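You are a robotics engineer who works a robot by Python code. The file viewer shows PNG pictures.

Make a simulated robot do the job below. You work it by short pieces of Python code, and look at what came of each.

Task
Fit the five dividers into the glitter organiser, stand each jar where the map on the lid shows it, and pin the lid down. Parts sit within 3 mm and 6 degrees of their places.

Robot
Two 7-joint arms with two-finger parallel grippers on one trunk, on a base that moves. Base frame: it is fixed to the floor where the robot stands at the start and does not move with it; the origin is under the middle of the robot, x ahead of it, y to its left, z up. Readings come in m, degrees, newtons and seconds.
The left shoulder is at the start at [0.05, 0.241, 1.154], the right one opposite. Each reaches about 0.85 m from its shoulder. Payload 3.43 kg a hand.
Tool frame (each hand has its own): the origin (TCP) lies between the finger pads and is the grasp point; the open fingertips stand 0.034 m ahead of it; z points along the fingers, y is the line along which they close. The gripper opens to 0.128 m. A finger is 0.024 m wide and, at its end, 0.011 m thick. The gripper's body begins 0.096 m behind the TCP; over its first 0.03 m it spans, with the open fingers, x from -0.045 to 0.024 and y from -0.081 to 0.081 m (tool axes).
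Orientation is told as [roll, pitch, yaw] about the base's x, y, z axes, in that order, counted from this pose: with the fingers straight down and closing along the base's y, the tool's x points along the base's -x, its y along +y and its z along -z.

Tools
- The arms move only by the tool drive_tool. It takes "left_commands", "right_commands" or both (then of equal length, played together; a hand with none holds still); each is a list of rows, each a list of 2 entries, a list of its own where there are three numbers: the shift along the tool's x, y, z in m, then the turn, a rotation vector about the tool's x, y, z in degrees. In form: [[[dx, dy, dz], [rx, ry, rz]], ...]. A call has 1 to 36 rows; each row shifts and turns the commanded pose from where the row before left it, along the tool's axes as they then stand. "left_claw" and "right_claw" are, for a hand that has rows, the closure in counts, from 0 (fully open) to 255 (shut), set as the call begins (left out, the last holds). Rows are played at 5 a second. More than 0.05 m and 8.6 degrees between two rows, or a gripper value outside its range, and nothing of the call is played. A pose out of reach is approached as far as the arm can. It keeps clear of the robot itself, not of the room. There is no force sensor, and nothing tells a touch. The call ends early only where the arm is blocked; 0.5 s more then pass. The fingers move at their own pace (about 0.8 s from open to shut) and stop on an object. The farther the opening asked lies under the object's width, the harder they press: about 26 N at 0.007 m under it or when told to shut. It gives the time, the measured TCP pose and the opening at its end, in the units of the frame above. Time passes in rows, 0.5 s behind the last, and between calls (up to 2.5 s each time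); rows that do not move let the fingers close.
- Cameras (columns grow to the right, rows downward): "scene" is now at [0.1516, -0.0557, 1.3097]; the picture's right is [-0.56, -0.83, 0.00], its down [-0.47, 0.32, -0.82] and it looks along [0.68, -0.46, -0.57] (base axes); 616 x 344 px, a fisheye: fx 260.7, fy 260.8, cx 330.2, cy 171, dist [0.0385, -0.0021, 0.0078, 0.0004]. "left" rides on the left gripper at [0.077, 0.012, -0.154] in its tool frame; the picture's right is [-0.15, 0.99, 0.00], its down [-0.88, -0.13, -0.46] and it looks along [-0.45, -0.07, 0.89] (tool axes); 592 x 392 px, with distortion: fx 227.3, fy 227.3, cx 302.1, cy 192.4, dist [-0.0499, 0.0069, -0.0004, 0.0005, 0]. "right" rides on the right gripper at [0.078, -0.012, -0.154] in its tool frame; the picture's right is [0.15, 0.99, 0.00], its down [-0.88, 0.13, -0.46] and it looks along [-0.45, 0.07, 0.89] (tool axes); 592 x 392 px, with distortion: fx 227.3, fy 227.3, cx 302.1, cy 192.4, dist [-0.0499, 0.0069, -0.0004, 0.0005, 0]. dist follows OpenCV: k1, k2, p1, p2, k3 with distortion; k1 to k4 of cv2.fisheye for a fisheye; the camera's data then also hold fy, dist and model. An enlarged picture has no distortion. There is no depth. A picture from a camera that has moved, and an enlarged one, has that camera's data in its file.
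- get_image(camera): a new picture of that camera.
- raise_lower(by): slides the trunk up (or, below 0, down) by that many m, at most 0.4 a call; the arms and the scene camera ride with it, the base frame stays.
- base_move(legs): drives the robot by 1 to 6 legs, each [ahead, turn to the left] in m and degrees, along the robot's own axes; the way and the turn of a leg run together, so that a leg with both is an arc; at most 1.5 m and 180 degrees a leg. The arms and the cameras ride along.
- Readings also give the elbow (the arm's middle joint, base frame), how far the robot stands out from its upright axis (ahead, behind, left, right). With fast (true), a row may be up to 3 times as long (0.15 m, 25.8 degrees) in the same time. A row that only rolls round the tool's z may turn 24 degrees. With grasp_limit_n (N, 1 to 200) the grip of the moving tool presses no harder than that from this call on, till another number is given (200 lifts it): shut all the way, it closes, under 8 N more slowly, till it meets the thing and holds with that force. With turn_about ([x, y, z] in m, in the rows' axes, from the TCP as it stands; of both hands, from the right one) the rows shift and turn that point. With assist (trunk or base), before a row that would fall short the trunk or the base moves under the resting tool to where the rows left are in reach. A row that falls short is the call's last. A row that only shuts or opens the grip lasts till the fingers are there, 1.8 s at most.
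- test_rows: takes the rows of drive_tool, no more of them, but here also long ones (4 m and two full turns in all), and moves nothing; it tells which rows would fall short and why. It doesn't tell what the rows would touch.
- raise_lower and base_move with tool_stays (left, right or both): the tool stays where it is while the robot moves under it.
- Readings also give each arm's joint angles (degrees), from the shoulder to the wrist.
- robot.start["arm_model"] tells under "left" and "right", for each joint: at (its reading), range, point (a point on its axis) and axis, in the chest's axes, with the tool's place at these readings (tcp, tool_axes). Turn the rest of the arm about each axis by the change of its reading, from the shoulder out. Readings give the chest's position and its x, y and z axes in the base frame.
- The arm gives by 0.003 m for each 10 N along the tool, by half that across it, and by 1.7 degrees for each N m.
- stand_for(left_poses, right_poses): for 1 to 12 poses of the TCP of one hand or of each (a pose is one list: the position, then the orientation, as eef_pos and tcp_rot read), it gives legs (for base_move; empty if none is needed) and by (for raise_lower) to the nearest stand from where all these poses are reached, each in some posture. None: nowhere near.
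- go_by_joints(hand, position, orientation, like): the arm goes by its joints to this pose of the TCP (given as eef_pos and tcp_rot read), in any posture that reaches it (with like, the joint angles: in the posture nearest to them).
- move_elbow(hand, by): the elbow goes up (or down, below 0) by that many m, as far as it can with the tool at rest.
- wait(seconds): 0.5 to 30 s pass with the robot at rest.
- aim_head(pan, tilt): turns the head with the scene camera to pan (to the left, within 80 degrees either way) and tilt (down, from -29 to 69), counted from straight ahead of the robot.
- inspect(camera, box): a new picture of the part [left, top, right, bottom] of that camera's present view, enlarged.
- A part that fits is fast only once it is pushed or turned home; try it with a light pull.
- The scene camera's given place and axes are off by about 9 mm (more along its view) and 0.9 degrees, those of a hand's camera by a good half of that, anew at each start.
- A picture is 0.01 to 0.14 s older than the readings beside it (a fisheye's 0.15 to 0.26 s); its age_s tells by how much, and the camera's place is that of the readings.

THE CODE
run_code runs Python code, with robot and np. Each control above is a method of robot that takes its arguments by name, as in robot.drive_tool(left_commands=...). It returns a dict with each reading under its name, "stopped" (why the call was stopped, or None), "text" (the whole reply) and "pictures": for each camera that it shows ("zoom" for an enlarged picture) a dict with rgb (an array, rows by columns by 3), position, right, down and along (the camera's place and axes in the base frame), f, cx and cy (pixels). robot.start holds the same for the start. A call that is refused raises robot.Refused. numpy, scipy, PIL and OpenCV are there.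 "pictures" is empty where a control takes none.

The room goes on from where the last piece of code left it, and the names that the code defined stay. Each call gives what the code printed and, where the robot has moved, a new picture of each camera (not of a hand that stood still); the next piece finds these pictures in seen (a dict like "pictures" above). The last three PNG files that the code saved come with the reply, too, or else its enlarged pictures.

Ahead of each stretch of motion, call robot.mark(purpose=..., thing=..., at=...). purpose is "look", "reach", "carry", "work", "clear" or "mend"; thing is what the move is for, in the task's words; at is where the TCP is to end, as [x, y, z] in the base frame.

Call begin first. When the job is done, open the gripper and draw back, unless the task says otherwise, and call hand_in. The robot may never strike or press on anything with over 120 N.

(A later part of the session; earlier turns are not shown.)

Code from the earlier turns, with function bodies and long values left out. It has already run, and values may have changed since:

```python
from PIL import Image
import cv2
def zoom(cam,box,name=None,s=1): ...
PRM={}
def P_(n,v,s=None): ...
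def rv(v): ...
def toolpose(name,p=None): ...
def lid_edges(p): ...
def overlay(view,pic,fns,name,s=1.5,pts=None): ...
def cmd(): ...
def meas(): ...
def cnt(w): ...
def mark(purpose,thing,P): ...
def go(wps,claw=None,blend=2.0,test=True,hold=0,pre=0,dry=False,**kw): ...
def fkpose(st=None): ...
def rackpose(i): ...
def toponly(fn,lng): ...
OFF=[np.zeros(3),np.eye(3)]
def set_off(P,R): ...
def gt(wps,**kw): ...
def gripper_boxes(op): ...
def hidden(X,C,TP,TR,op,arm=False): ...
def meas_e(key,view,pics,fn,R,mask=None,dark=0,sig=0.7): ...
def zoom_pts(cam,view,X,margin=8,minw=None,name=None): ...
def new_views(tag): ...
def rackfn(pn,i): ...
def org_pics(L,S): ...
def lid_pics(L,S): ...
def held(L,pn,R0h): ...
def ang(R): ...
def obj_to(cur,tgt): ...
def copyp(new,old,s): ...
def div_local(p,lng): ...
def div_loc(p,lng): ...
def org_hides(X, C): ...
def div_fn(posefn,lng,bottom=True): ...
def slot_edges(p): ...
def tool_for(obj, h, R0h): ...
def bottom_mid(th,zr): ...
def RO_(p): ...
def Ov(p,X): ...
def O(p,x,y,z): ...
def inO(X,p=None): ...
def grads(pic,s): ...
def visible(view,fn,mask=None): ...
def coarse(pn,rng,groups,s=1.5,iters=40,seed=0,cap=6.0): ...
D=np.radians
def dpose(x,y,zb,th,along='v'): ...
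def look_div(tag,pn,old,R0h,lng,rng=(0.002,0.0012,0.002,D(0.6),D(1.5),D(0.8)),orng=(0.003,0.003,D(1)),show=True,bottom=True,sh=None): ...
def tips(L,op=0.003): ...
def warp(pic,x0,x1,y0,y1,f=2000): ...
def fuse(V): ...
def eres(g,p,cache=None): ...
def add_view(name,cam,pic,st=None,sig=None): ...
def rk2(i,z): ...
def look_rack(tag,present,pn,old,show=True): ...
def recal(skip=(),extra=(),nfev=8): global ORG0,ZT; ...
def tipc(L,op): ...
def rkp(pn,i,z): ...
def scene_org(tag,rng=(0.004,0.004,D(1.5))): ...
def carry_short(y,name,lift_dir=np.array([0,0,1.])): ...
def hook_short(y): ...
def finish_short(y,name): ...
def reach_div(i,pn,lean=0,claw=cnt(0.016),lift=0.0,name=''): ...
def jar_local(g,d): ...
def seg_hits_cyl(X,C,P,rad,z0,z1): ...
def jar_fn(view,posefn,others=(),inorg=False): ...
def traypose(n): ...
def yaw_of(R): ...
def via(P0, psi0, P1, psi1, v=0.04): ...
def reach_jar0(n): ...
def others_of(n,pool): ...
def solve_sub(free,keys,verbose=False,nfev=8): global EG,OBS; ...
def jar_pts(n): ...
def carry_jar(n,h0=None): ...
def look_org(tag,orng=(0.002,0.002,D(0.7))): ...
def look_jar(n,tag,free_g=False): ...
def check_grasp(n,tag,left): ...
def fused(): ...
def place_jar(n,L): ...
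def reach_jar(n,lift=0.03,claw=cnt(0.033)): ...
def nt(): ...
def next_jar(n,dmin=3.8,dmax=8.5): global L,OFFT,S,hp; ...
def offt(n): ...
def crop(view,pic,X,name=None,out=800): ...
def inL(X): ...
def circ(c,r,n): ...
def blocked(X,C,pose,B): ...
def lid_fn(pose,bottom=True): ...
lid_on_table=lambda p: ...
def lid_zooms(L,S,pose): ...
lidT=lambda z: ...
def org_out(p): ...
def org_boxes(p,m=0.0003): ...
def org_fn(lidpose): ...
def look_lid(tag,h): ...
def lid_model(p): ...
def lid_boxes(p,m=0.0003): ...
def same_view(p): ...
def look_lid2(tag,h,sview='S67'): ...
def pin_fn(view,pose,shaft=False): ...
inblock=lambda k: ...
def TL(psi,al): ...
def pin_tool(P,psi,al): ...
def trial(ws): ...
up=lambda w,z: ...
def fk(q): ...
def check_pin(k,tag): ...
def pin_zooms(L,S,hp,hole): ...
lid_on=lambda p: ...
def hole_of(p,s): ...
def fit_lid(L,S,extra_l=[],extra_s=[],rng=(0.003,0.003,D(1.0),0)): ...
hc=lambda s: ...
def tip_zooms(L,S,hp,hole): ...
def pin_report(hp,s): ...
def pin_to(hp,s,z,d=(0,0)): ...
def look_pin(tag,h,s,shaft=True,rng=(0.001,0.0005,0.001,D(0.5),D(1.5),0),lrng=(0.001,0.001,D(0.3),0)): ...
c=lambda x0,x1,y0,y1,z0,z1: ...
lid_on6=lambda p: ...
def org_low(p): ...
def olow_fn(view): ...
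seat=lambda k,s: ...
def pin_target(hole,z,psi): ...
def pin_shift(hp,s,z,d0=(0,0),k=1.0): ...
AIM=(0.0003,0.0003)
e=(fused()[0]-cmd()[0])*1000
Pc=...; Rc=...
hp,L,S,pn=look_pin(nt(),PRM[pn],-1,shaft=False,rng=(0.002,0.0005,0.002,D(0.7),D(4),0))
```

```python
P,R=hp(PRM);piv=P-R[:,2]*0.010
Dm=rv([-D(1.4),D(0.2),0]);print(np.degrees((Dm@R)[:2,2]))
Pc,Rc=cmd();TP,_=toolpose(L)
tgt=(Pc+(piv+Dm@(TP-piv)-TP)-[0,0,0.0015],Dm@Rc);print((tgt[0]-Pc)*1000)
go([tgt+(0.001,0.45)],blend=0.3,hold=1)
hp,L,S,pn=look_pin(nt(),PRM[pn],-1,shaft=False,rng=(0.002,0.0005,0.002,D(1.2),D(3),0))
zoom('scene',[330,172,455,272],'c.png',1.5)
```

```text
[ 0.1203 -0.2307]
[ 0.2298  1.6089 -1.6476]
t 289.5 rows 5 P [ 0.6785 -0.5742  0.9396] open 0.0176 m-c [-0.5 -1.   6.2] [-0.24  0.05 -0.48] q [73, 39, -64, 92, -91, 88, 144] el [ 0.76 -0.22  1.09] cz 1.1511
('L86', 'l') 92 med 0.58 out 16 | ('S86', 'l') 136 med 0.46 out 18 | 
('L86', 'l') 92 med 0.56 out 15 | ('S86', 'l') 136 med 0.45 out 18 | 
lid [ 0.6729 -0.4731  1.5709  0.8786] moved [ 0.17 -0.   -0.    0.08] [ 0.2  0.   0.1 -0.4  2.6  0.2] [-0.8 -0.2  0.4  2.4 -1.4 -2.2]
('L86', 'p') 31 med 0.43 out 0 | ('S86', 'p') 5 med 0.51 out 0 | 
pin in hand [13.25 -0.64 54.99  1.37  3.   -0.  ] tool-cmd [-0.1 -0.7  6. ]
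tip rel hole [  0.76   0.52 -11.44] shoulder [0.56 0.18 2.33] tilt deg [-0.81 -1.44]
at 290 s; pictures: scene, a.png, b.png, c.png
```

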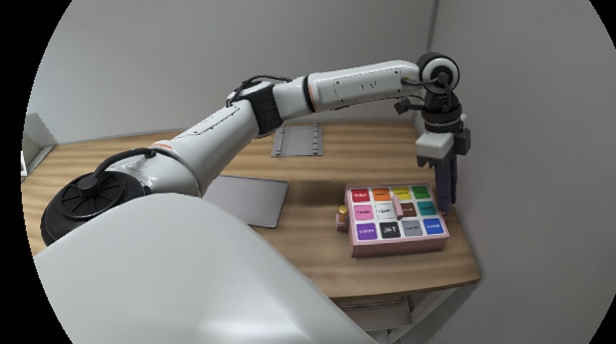

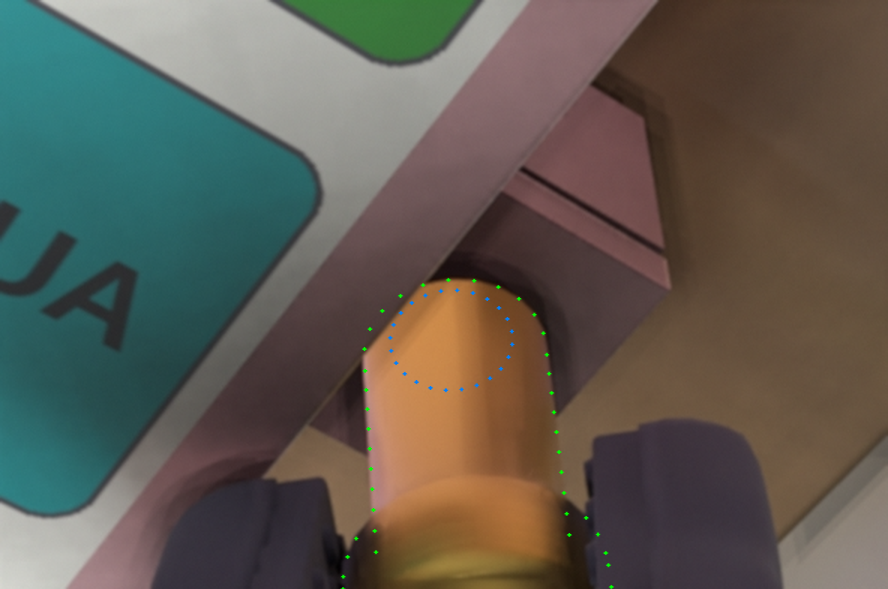

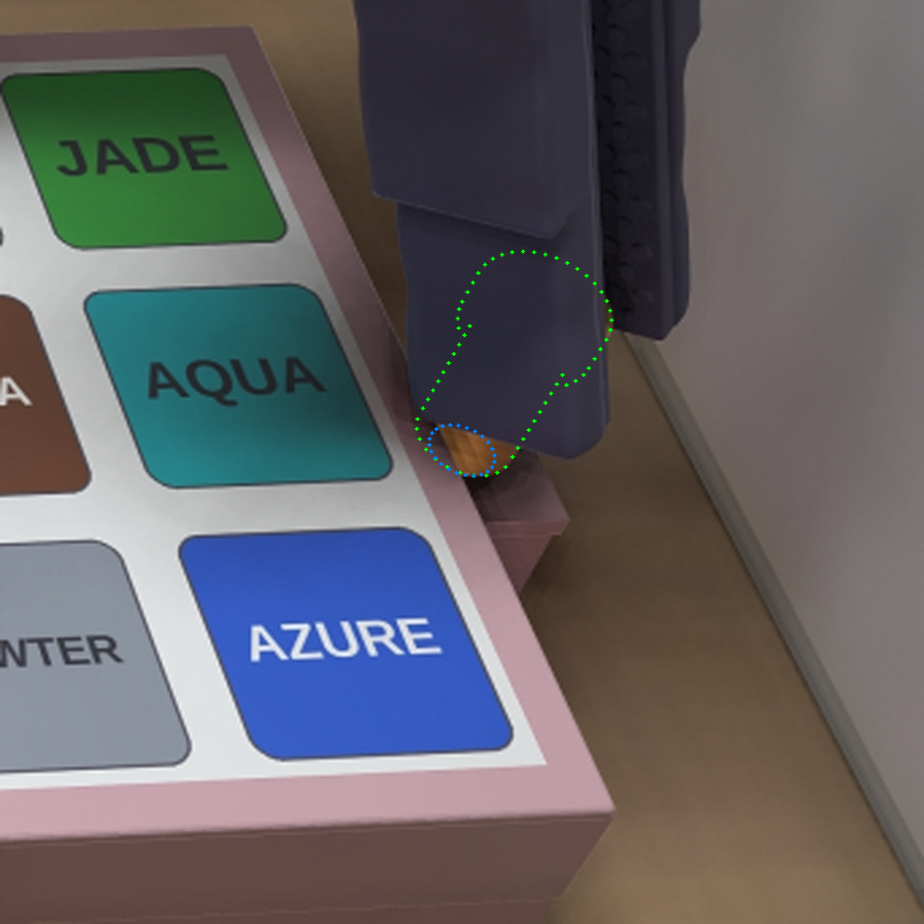

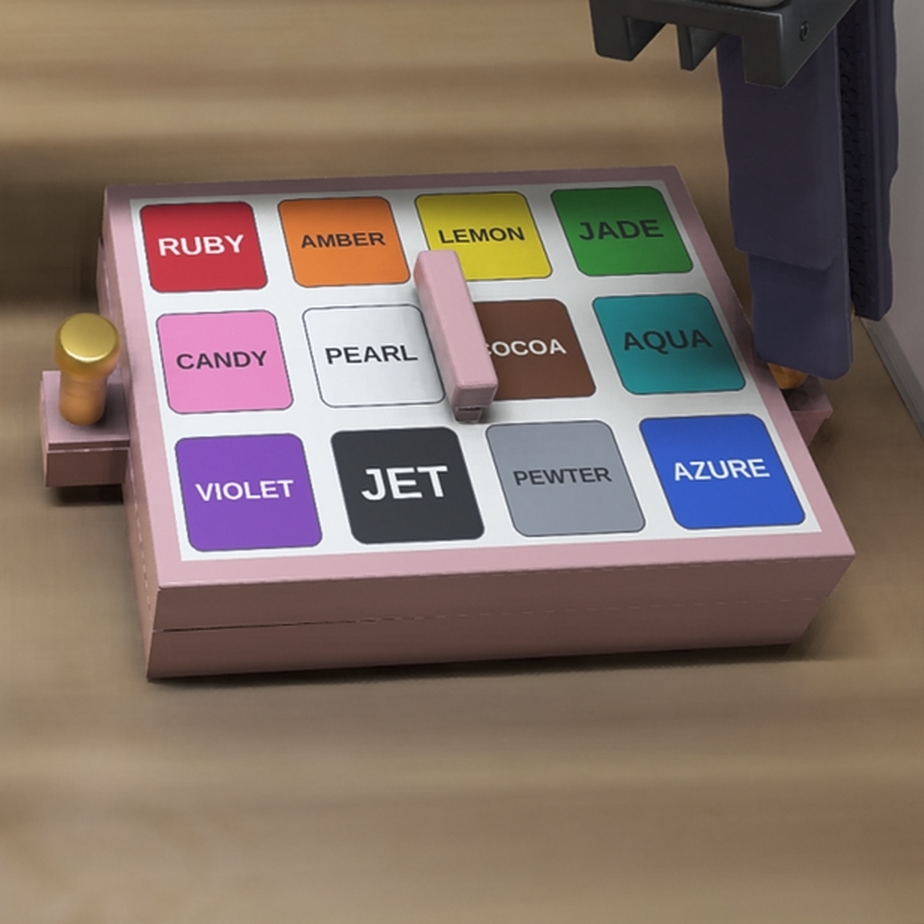

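```python
Pc,Rc=cmd()
go([(Pc+[-0.001,-0.0013,-0.0008],Rc,0.001),(Pc+[-0.001,-0.0013,-0.0028],Rc,0.001)],blend=0.3,hold=1)
hp,L,S,pn=look_pin(nt(),PRM[pn],-1,shaft=False,rng=(0.002,0.0005,0.002,D(1.2),D(3),0))
zoom('scene',[330,172,455,272],'c.png',1.5)
```

```text
t 290.8 rows 6 P [ 0.6773 -0.5752  0.9369] open 0.0176 m-c [-0.7 -0.7  6.3] [-0.24 -0.09 -0.45] q [72, 39, -64, 91, -92, 87, 144] el [ 0.75 -0.22  1.09] cz 1.1512
('L87', 'l') 90 med 0.6 out 16 | ('S87', 'l') 135 med 0.45 out 16 | 
('L87', 'l') 90 med 0.6 out 16 | ('S87', 'l') 135 med 0.46 out 16 | 
lid [ 0.6728 -0.4734  1.5699  0.8785] moved [-0.1  -0.3  -0.05 -0.13] [ 0.1  0.1  0.2 -0.   2.4  0.5] [-0.7 -0.3  0.2  2.4 -1.4 -3.1]
('L87', 'p') 30 med 0.46 out 1 | ('S87', 'p') 3 med 0.56 out 0 | 
pin in hand [13.91 -0.62 53.86  1.58  3.8  -0.  ] tool-cmd [ 0.1 -0.4  6.6]
tip rel hole [  1.18   0.86 -12.68] shoulder [0.85 0.32 1.09] tilt deg [-1.4  -2.25]
at 291 s; pictures: scene, a.png, b.png, c.png
```

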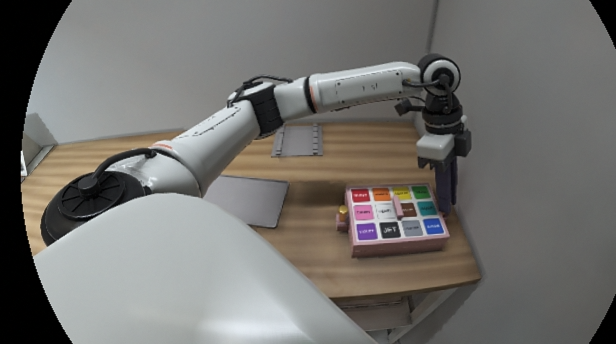

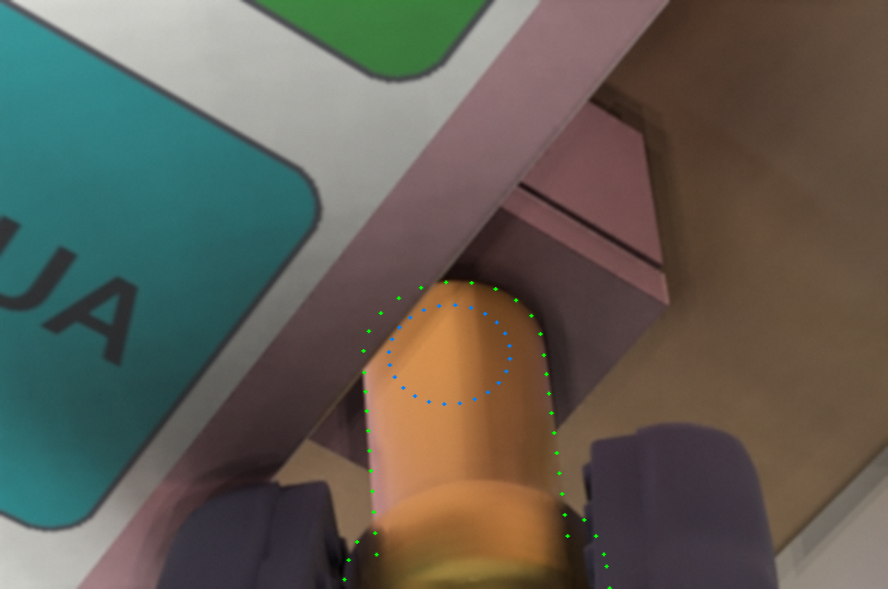

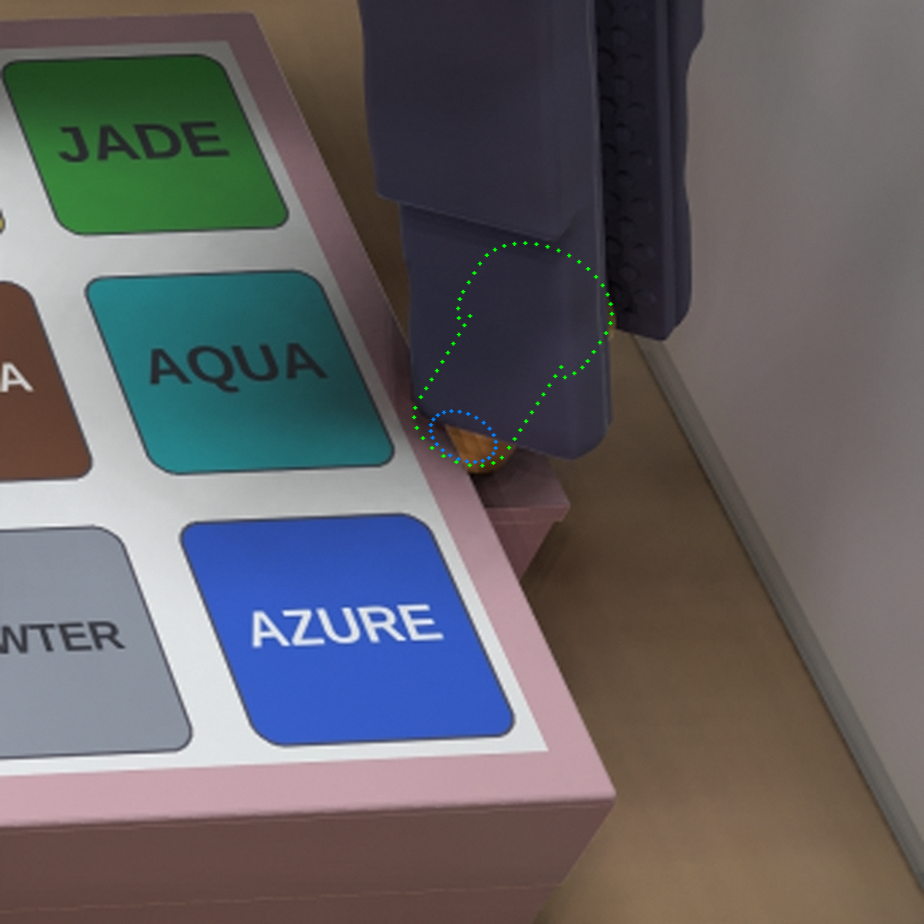

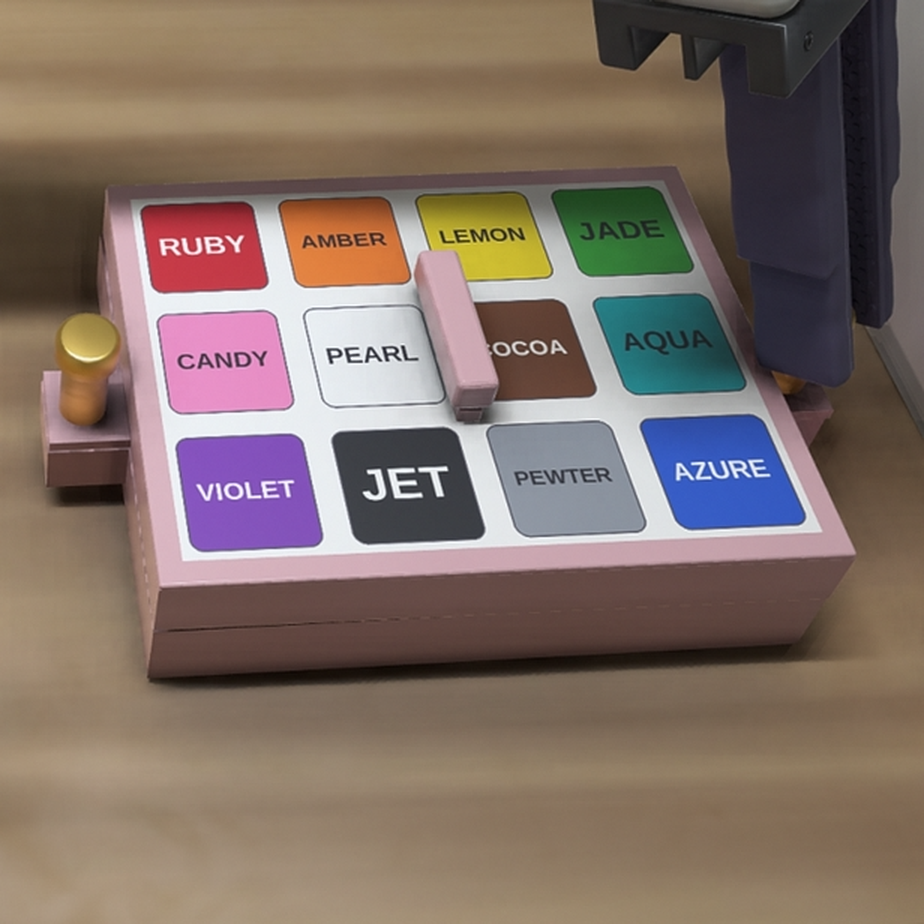

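```python
BOX=[270,105,340,152]
def earshot(): return zoom('left',BOX)
def shift(a,b,r):
    A_,B_=[cv2.cvtColor(p['rgb'],cv2.COLOR_RGB2GRAY).astype(np.float32) for p in (a,b)]
    x0,y0,x1,y1=r;m=cv2.matchTemplate(B_[max(0,y0-25):y1+25,x0-25:x1+25],A_[y0:y1,x0:x1],cv2.TM_CCOEFF_NORMED);_,mx,_,loc=cv2.minMaxLoc(m)
    return (loc[0]-25,loc[1]-min(25,y0)),round(mx,3)
s0=earshot()
Pc,Rc=cmd();go([(Pc-[0,0,0.0016],Rc,0.001)],blend=0.3,hold=1)
print('tool-cmd',((fused()[0]-cmd()[0])*1000).round(1))
s1=earshot();print(s0['f'],s0['rgb'].shape,shift(s0,s1,(240,120,360,260)))
Image.fromarray(np.hstack([s0['rgb'],s1['rgb']])).save('a.png')
zoom('scene',[330,172,455,272],'c.png',1.5)
```

```text
t 291.5 rows 3 P [ 0.6773 -0.5752  0.9369] open 0.0176 m-c [-0.7 -0.7  7.9] [-0.31 -0.02 -0.45] q [72, 39, -64, 91, -92, 87, 144] el [ 0.75 -0.22  1.08] cz 1.1512
tool-cmd [ 0.1 -0.3  7.9]
1872.0 (393, 592, 3) ((0, 0), 0.999)
at 292 s; pictures: scene, a.png, c.png
```

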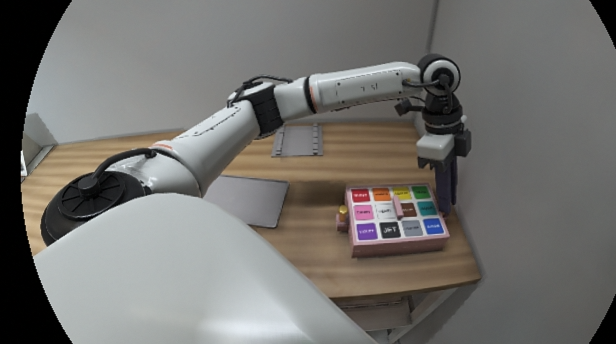

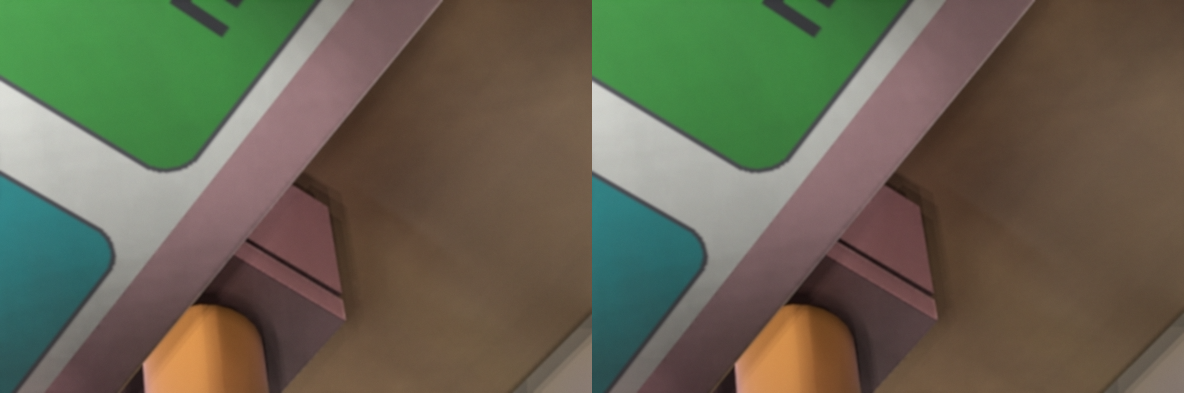

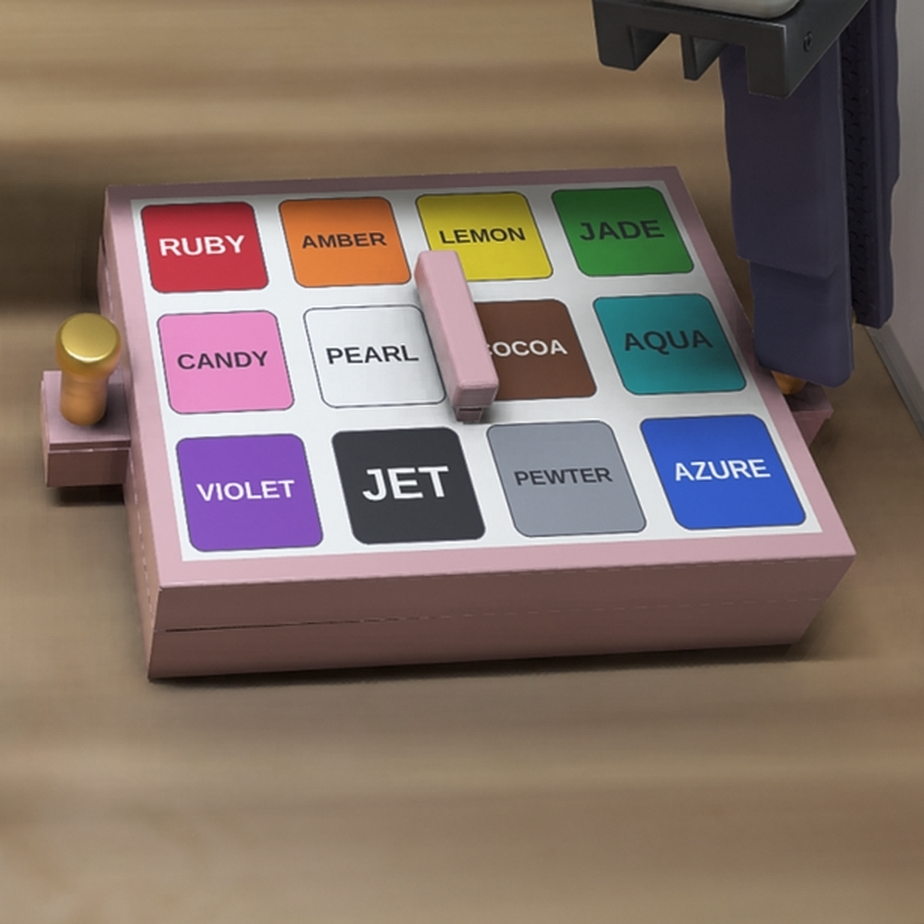

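```python
Pc,Rc=cmd();mark('work','second pin: light pull to check it',Pc+OFF[0]+[0,0,0.009])
zc0=zoom('scene',[400,190,460,262])
go([(Pc+[-0.0005,-0.0005,0.0098],Rc,0.0028)],blend=0.3,hold=2)
print('tool-cmd',((fused()[0]-cmd()[0])*1000).round(1))
s2=earshot();print(shift(s1,s2,(240,220,360,340)))
Image.fromarray(np.hstack([s1['rgb'],s2['rgb']])).save('a.png')
zc1=zoom('scene',[400,190,460,262]);Image.fromarray(np.hstack([zc0['rgb'],zc1['rgb']])).save('b.png')
print('corner shift',shift(zc0,zc1,(330,380,480,560)))
```

```text
t 293.1 rows 6 P [ 0.6777 -0.5746  0.9394] open 0.0176 m-c [0.2 0.4 0.6] [-0.04 -0.03 -0.32] q [73, 39, -64, 91, -91, 88, 144] el [ 0.75 -0.22  1.09] cz 1.1513
tool-cmd [0.3 0.1 0.1]
((0, 2), 0.973)
corner shift ((0, 3), 0.998)
at 293 s; pictures: scene, a.png, b.png
```

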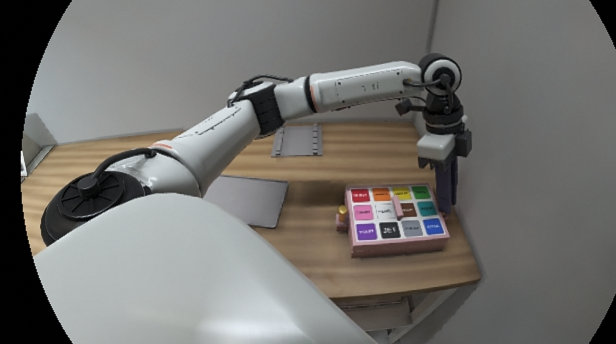

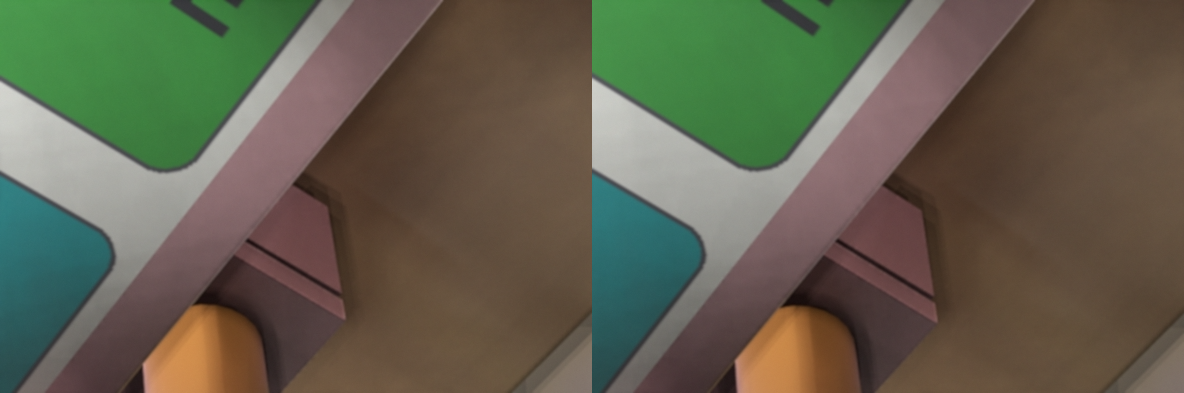

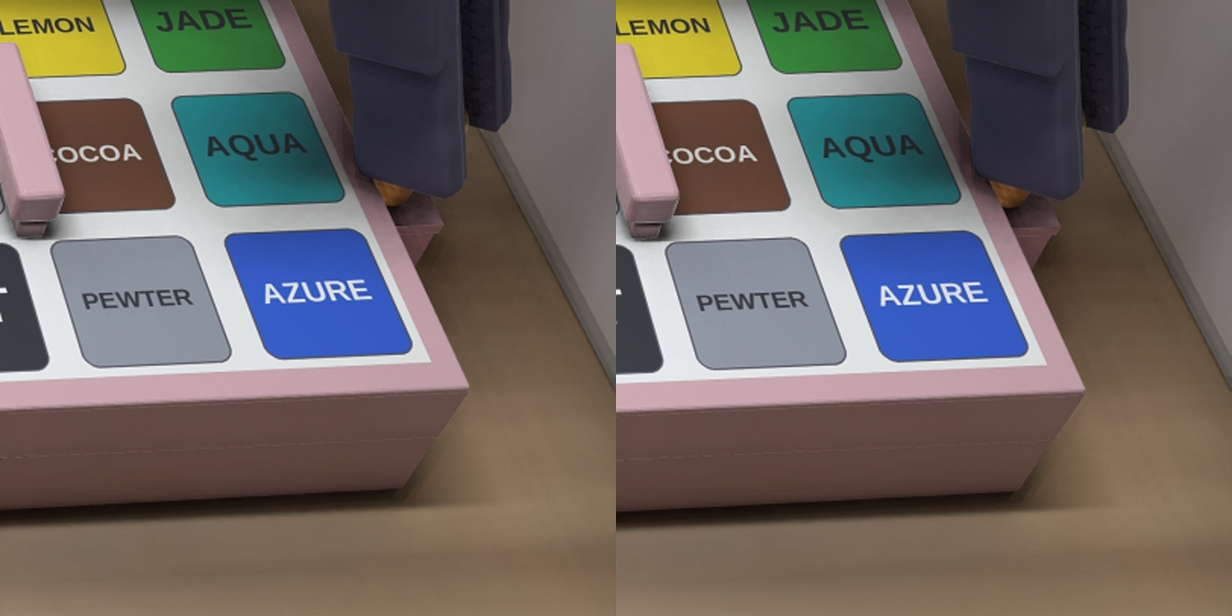

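```python
def shiftf(a,b,r,m_=20):
    A_,B_=[cv2.GaussianBlur(cv2.cvtColor(p['rgb'],cv2.COLOR_RGB2GRAY).astype(np.float32),(0,0),1.0) for p in (a,b)]
    x0,y0,x1,y1=r;m=cv2.matchTemplate(B_[y0-m_:y1+m_,x0-m_:x1+m_],A_[y0:y1,x0:x1],cv2.TM_CCOEFF_NORMED);_,mx,_,(i,j)=cv2.minMaxLoc(m)
    f=lambda l,c,r_:0.5*(l-r_)/(l-2*c+r_)
    try: return np.round([i-m_+f(m[j,i-1],m[j,i],m[j,i+1]),j-m_+f(m[j-1,i],m[j,i],m[j+1,i])],2),round(mx,3)
    except Exception: return (i-m_,j-m_),mx
print(zc0['position'],zc1['position'],zc0['along'],zc1['along'],zc0['f'],zc0['age_s'],zc1['age_s'])
zc2=zoom('scene',[400,190,460,262])
for nm,r in dict(finger=(340,25,450,100),azure=(240,240,400,350),pewter=(70,260,210,350),wall=(500,180,595,330),wood=(60,530,560,595)).items(): print(nm,shiftf(zc0,zc1,r),shiftf(zc1,zc2,r))
zoom('scene',[330,172,455,272],'c.png',1.5)
hp,L,S,pn=look_pin(nt(),PRM['hp86'],-1,shaft=False,rng=(0.0005,0.0003,0.0003,D(0.5),D(1),0),lrng=(0.002,0.002,D(0.5),0))
```

```text
[ 0.2628 -0.4222  1.2921] [ 0.2637 -0.4235  1.2918] [ 0.6769 -0.2451 -0.6941] [ 0.6763 -0.2441 -0.695 ] 1937.6 0.189 0.185
finger (array([1.75, 1.25], dtype=float32), 0.986) (array([0.  , 0.01], dtype=float32), 0.996)
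azure (array([-0.47,  2.43], dtype=float32), 0.99) (array([-0.,  0.], dtype=float32), 1.0)
pewter (array([-1.22,  2.03], dtype=float32), 0.992) (array([ 0., -0.], dtype=float32), 1.0)
wall (array([0.92, 1.18], dtype=float32), 0.999) (array([ 0.01, -0.01], dtype=float32), 1.0)
wood (array([-0.23,  1.04], dtype=float32), 0.987) (array([-0.07, -0.01], dtype=float32), 0.995)
('L88', 'l') 91 med 0.62 out 18 | ('S88', 'l') 136 med 0.45 out 15 | 
('L88', 'l') 91 med 0.66 out 18 | ('S88', 'l') 136 med 0.45 out 15 | 
lid [ 0.6725 -0.4733  1.5669  0.8791] moved [-0.32  0.15 -0.17  0.61] [ 0.1  0.1 -0.2  1.1  1.9  0.4] [-0.7 -0.4  0.7  2.6 -1.5 -3.1]
('L88', 'p') 29 med 0.53 out 1 | ('S88', 'p') 2 med 0.54 out 0 | 
pin in hand [13.35 -0.68 55.48  1.25  4.14 -0.  ] tool-cmd [ 0.4  0.1 -0.1]
tip rel hole [  0.93   0.49 -13.17] shoulder [ 0.49 -0.16  0.59] tilt deg [-1.83 -2.69]
at 293 s; pictures: c.png, a.png, b.png
```

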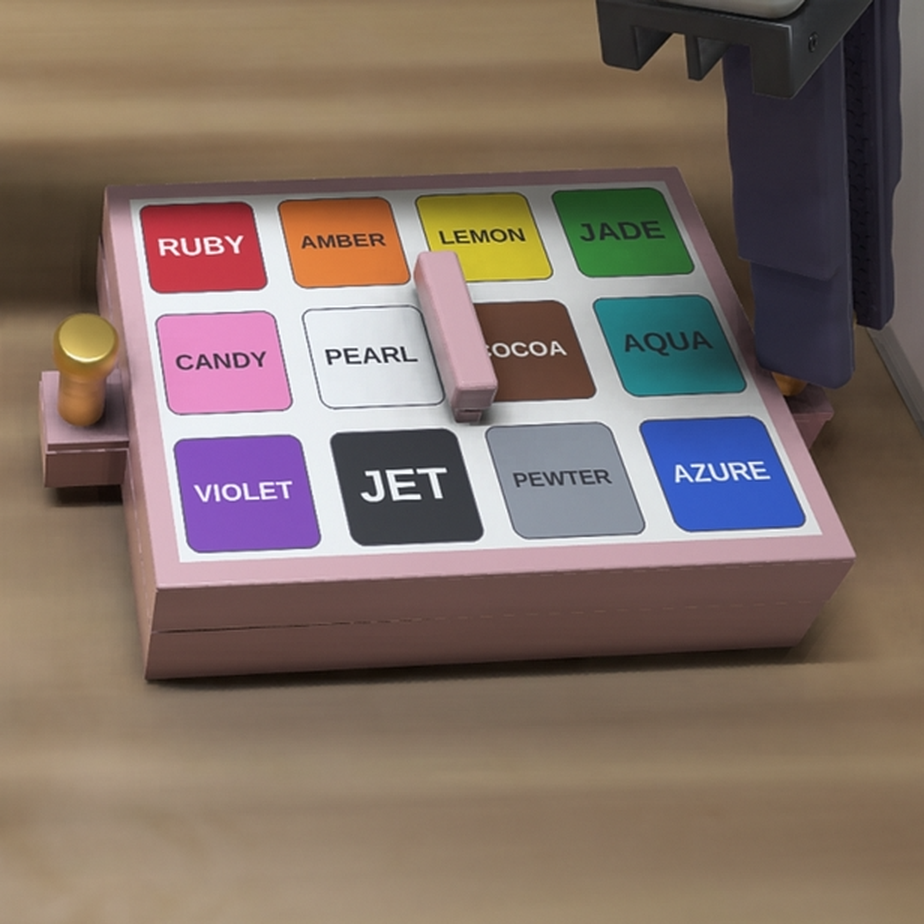

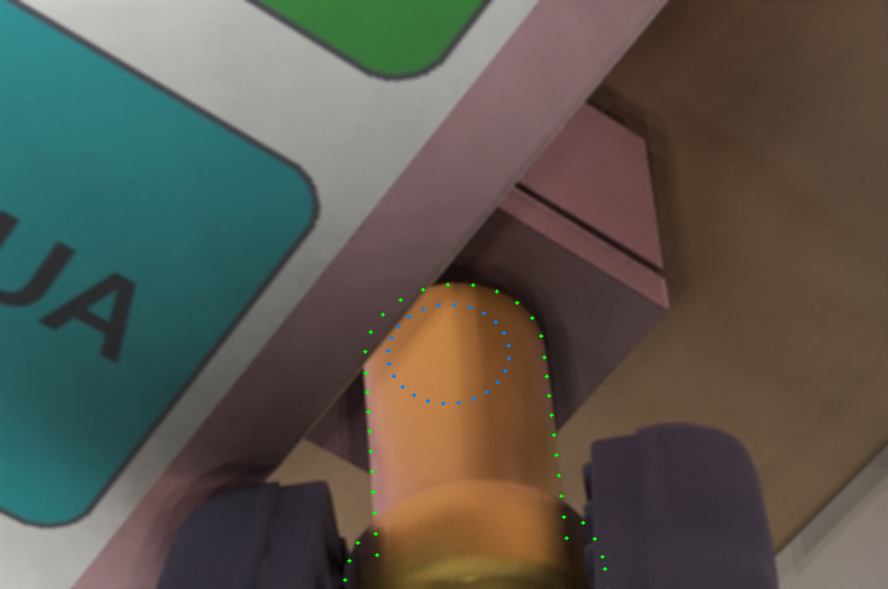

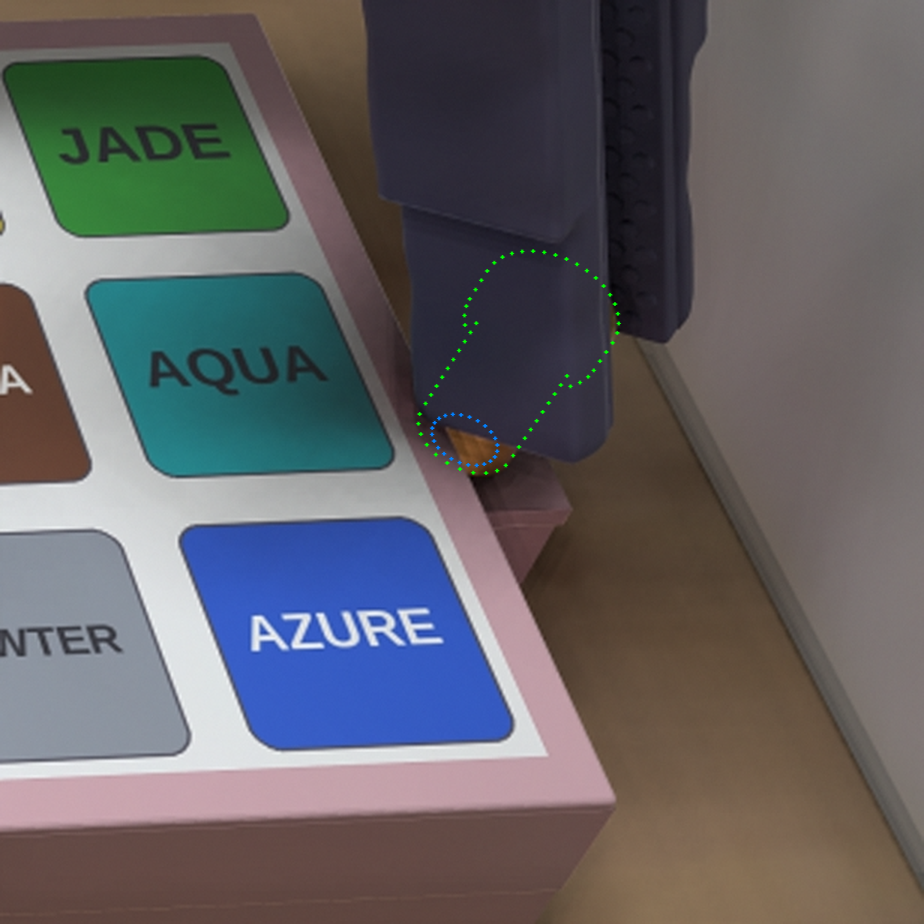

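```python
Pc,Rc=cmd()
go([(Pc+[0.0005,0,0.0018],Rc,0.002)],blend=0.3,hold=2)
print('tool-cmd',((fused()[0]-cmd()[0])*1000).round(1))
s3=earshot();print('ear in hand picture',shift(s1,s3,(240,220,360,340)))
Image.fromarray(np.hstack([s1['rgb'],s3['rgb']])).save('a.png')
zc3=zoom('scene',[400,190,460,262]);Image.fromarray(np.hstack([zc0['rgb'],zc3['rgb']])).save('b.png')
for nm,r in dict(finger=(340,25,450,100),azure=(240,240,400,350),pewter=(70,260,210,350),wall=(500,180,595,330),wood=(60,530,560,595)).items(): print(nm,shiftf(zc1,zc3,r))
```

```text
t 294.0 rows 4 P [ 0.6773 -0.5748  0.94  ] open 0.0176 m-c [-0.6  0.1 -0.6] [ 0.37  0.1  -0.36] q [73, 39, -64, 91, -91, 88, 144] el [ 0.76 -0.22  1.09] cz 1.1513
tool-cmd [-0.6 -0.4 -0.6]
ear in hand picture ((0, 2), 0.941)
finger (array([ 4.46, -7.25], dtype=float32), 0.977)
azure (array([ 0.32, -3.99], dtype=float32), 0.99)
pewter (array([-0.7 , -2.76], dtype=float32), 0.98)
wall (array([-0.22, -0.54], dtype=float32), 0.998)
wood (array([0.26, 0.35], dtype=float32), 0.989)
at 294 s; pictures: scene, a.png, b.png
```

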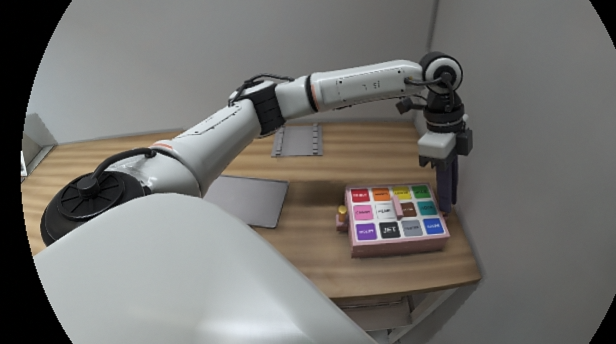

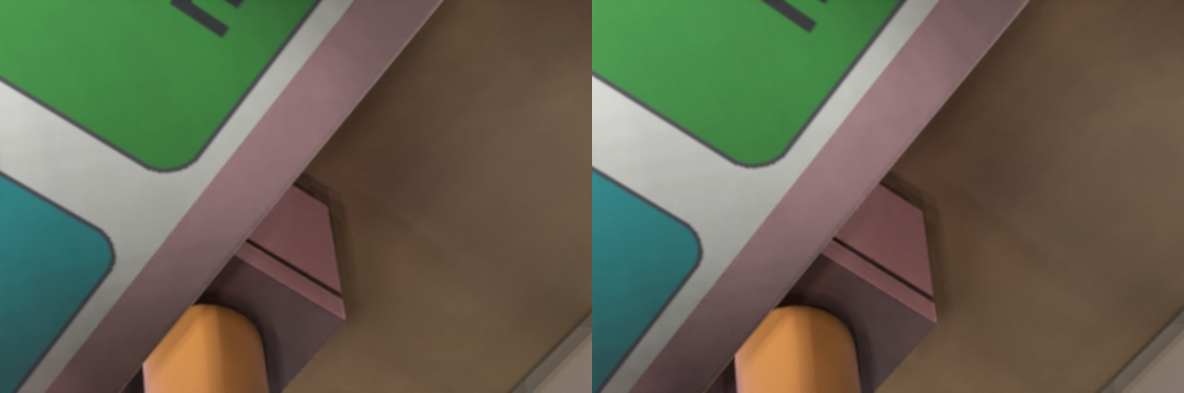

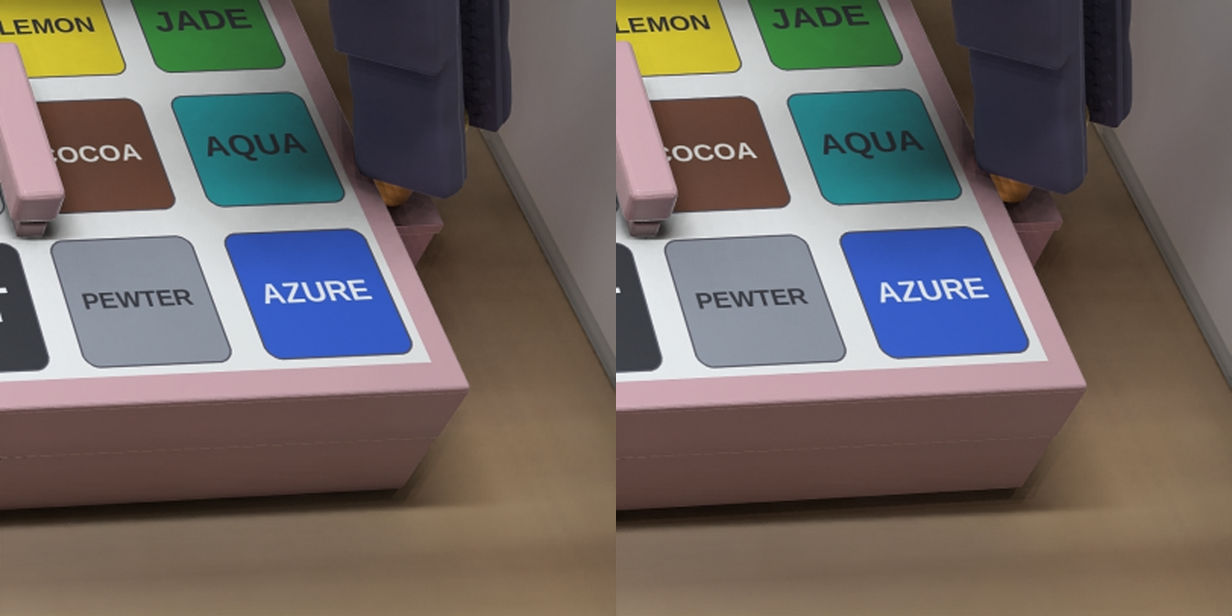

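```python
Pc,Rc=cmd()
go([(Pc-[0,0,0.0040],Rc,0.002)],blend=0.1)
Pc,Rc=cmd();end=Pc+[0.04,0.075,0.125]
mark('clear','second pin',end+OFF[0])
go([(Pc+[0.002,0.002,0.03],Rc,0.012)],claw=cnt(0.028),pre=1,blend=0.5)
go([(end,TL(215,14),0.03)],claw=0,blend=1.5,hold=2)
zoom('scene',[325,165,460,275],'c.png',1.5)
```

```text
t 294.8 rows 3 P [ 0.6765 -0.576   0.9364] open 0.0176 m-c [-1.4 -1.1 -0.2] [ 0.23  0.1  -0.43] q [73, 39, -64, 91, -92, 88, 144] el [ 0.76 -0.22  1.08] cz 1.1514
t 296.6 rows 5 P [ 0.6797 -0.5725  0.9672] open 0.0282 m-c [-0.2  0.5  0.6] [-0.31 -0.02 -0.35] q [75, 39, -62, 91, -89, 90, 144] el [ 0.76 -0.22  1.1 ] cz 1.1514
t 298.4 rows 8 P [ 0.7185 -0.4994  1.0616] open 0.128 m-c [0.6 0.6 0. ] [-0.25  0.19 -0.08] q [91, 46, -66, 90, -78, 105, 133] el [ 0.77 -0.19  1.17] cz 1.1538
at 298 s; pictures: scene, left, c.png
```

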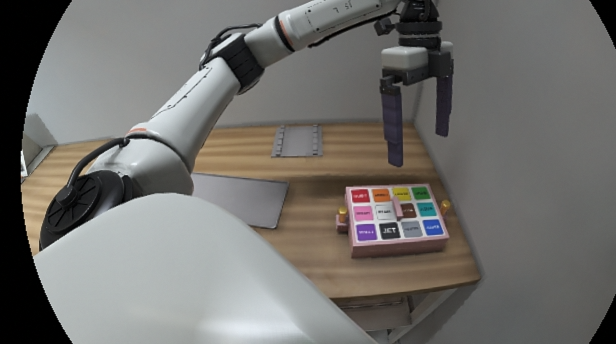

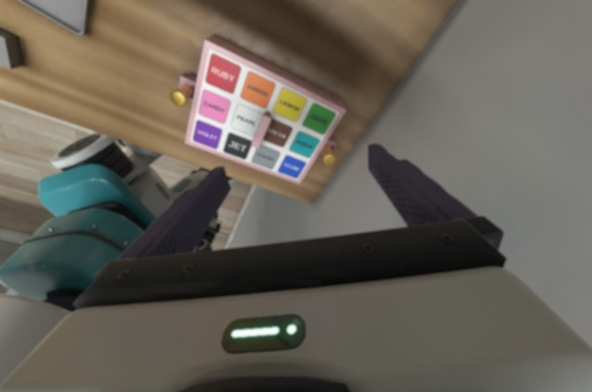

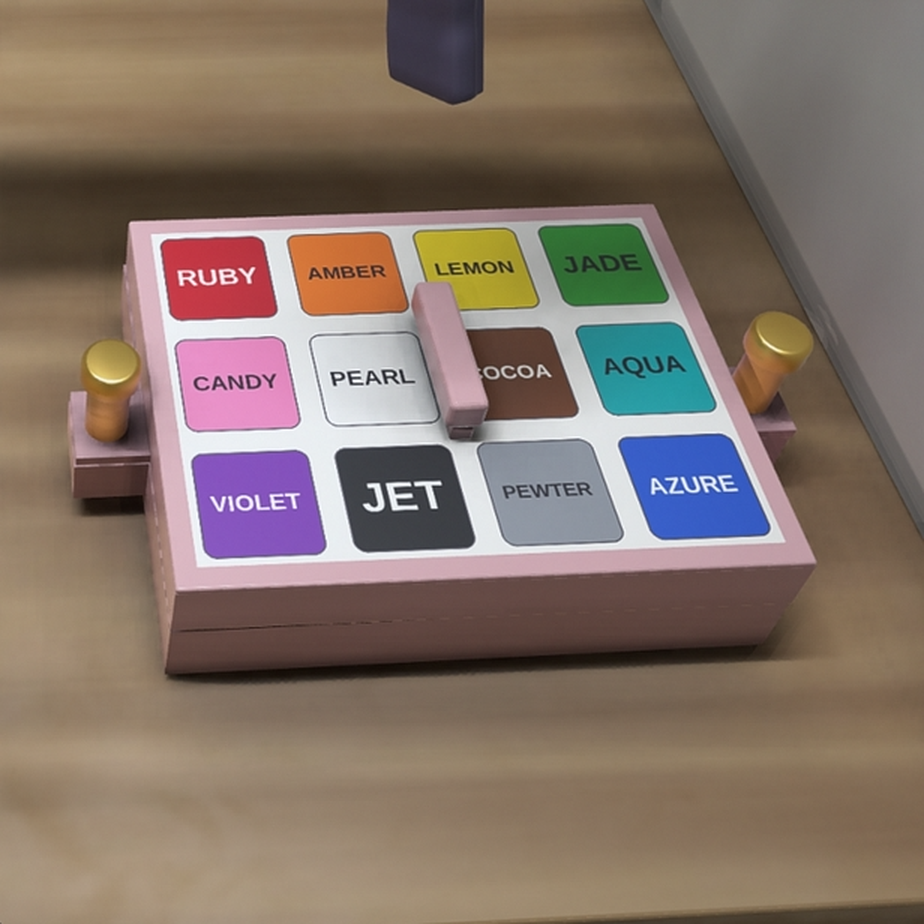

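```python
L,S=new_views(nt());PRM['lidt'][:]=0
fit_lid(L,S,rng=(0.003,0.003,D(0.6),0))
for k,s in (('fs1',1),('fs2',-1)):
    P_(k,[0,0,0,0,0],[0.0015,0.0015,0.003,D(4),D(4)])
    pose_=(lambda k,s:lambda p:(hole_of(p,s)+p[k][:3],rv([p[k][3],p[k][4],0])))(k,s)
    H=hole_of(PRM,s);X=[H+[x,y,z] for x in (-0.016,0.016) for y in (-0.016,0.016) for z in (-0.022,0.036)]
    a_,b_=zoom_pts('left',L,X,margin=3),zoom_pts('scene',S,X,margin=2)
    FA,FB=pin_fn(L,pose_),pin_fn(S,pose_)
    for F in (FA,FB): F.mask=(lambda m:lambda i,X,C:m(i,X,C) and not blocked(X,C,lid_on(PRM),lid_boxes(PRM,-0.0004)))(F.mask)
    coarse(k,(0.0015,0.0015,0.002,D(3),D(3)),[(L,[a_],FA),(S,[b_],FB)],iters=25)
    for R_ in (5,3):
        meas_e((L,k),L,[a_],FA,R_);meas_e((S,k),S,[b_],FB,R_);solve_sub([k],[(L,k),(S,k)],verbose=R_==3)
    print(k,'shoulder rel lid hole mm',np.round(PRM[k][:3]*1000,2),'tilt',np.round(np.degrees(PRM[k][3:]),2))
    A_,B_=overlay(L,a_,[FA],None),overlay(S,b_,[FB],None)
    Image.fromarray(np.hstack([A_[:,150:738],cv2.resize(B_,(A_.shape[0],A_.shape[0]),interpolation=cv2.INTER_AREA)])).save('a.png' if s==1 else 'b.png')
c=lambda x0,x1,y0,y1,z0,z1:[O(PRM,x,y,z) for x in (x0,x1) for y in (y0,y1) for z in (z0,z1)]
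pics=[zoom_pts('scene',S,c(-0.075,0.02,0.05,0.12,0,0.066),margin=2),zoom_pts('scene',S,c(-0.075,0.02,-0.12,-0.05,0,0.05),margin=2),zoom_pts('scene',S,c(-0.075,0.075,-0.12,0.12,0,0.05),margin=2)]
FOL=olow_fn(S);PRM['org'][:]=[PRM['lidp'][0]-0.0002,PRM['lidp'][1]+0.0005,PRM['lidp'][2]-np.pi/2+D(0.38)]
for R_ in (5,3): meas_e((S,'o'),S,pics,FOL,R_);solve_sub(['org'],[(S,'o')],verbose=R_==3)
print('org',PRM['org'],'lid in org',np.round(inO(lid_on(PRM)[0])*1000,2),np.degrees(PRM['lidp'][2]-PRM['org'][2])-90)
zoom('left',[160,20,360,195],'c.png',1.5)
```

```text
('L89', 'l') 143 med 0.46 out 6 | ('S89', 'l') 143 med 0.49 out 16 | 
('L89', 'l') 143 med 0.47 out 6 | ('S89', 'l') 143 med 0.49 out 16 | 
lid [ 0.6717 -0.4727  1.5695  0.8784] moved [-0.74  0.54  0.15 -0.74] [ 0.3  0.1  0.3  0.5  2.6 -0.4] [-1.6 -0.3  0.   1.9 -0.8 -0.1]
('L89', 'fs1') 52 med 0.59 out 3 | ('S89', 'fs1') 54 med 0.44 out 4 | 
fs1 shoulder rel lid hole mm [-0.92  0.51  0.55] tilt [1.01 0.04]
('L89', 'fs2') 47 med 0.44 out 2 | ('S89', 'fs2') 42 med 0.34 out 2 | 
fs2 shoulder rel lid hole mm [0.5  0.16 0.39] tilt [ 0.99 -0.28]
('S89', 'o') 67 med 0.17 out 0 | 
org [ 0.6714 -0.4721  0.0038] lid in org [ 0.31 -0.63 27.23] -0.2940895012956588
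at 298 s; pictures: a.png, b.png, c.png
```

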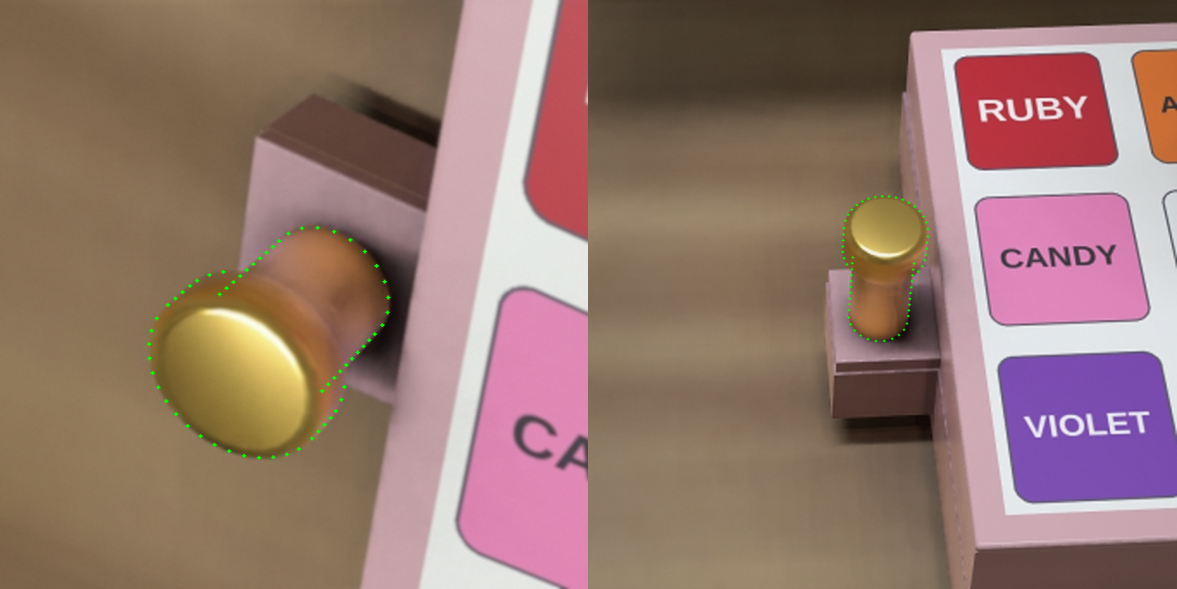

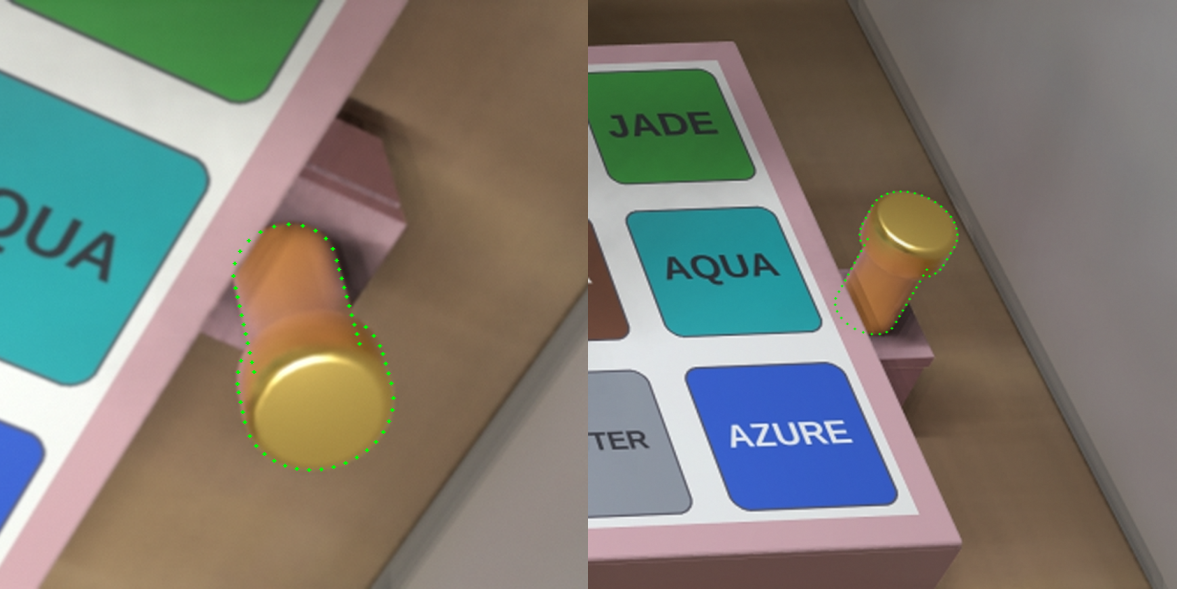

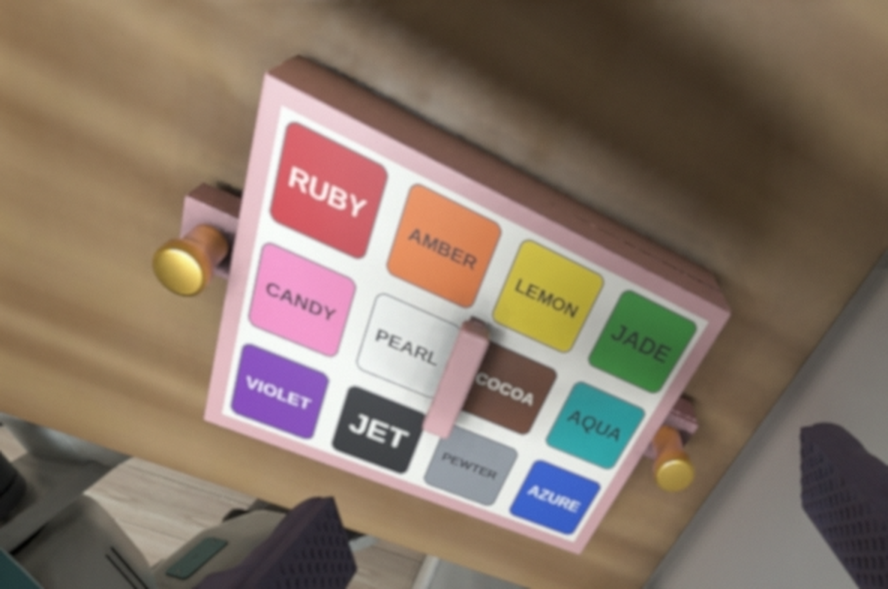

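Request:
hand_in()

```text
Handed in.
```

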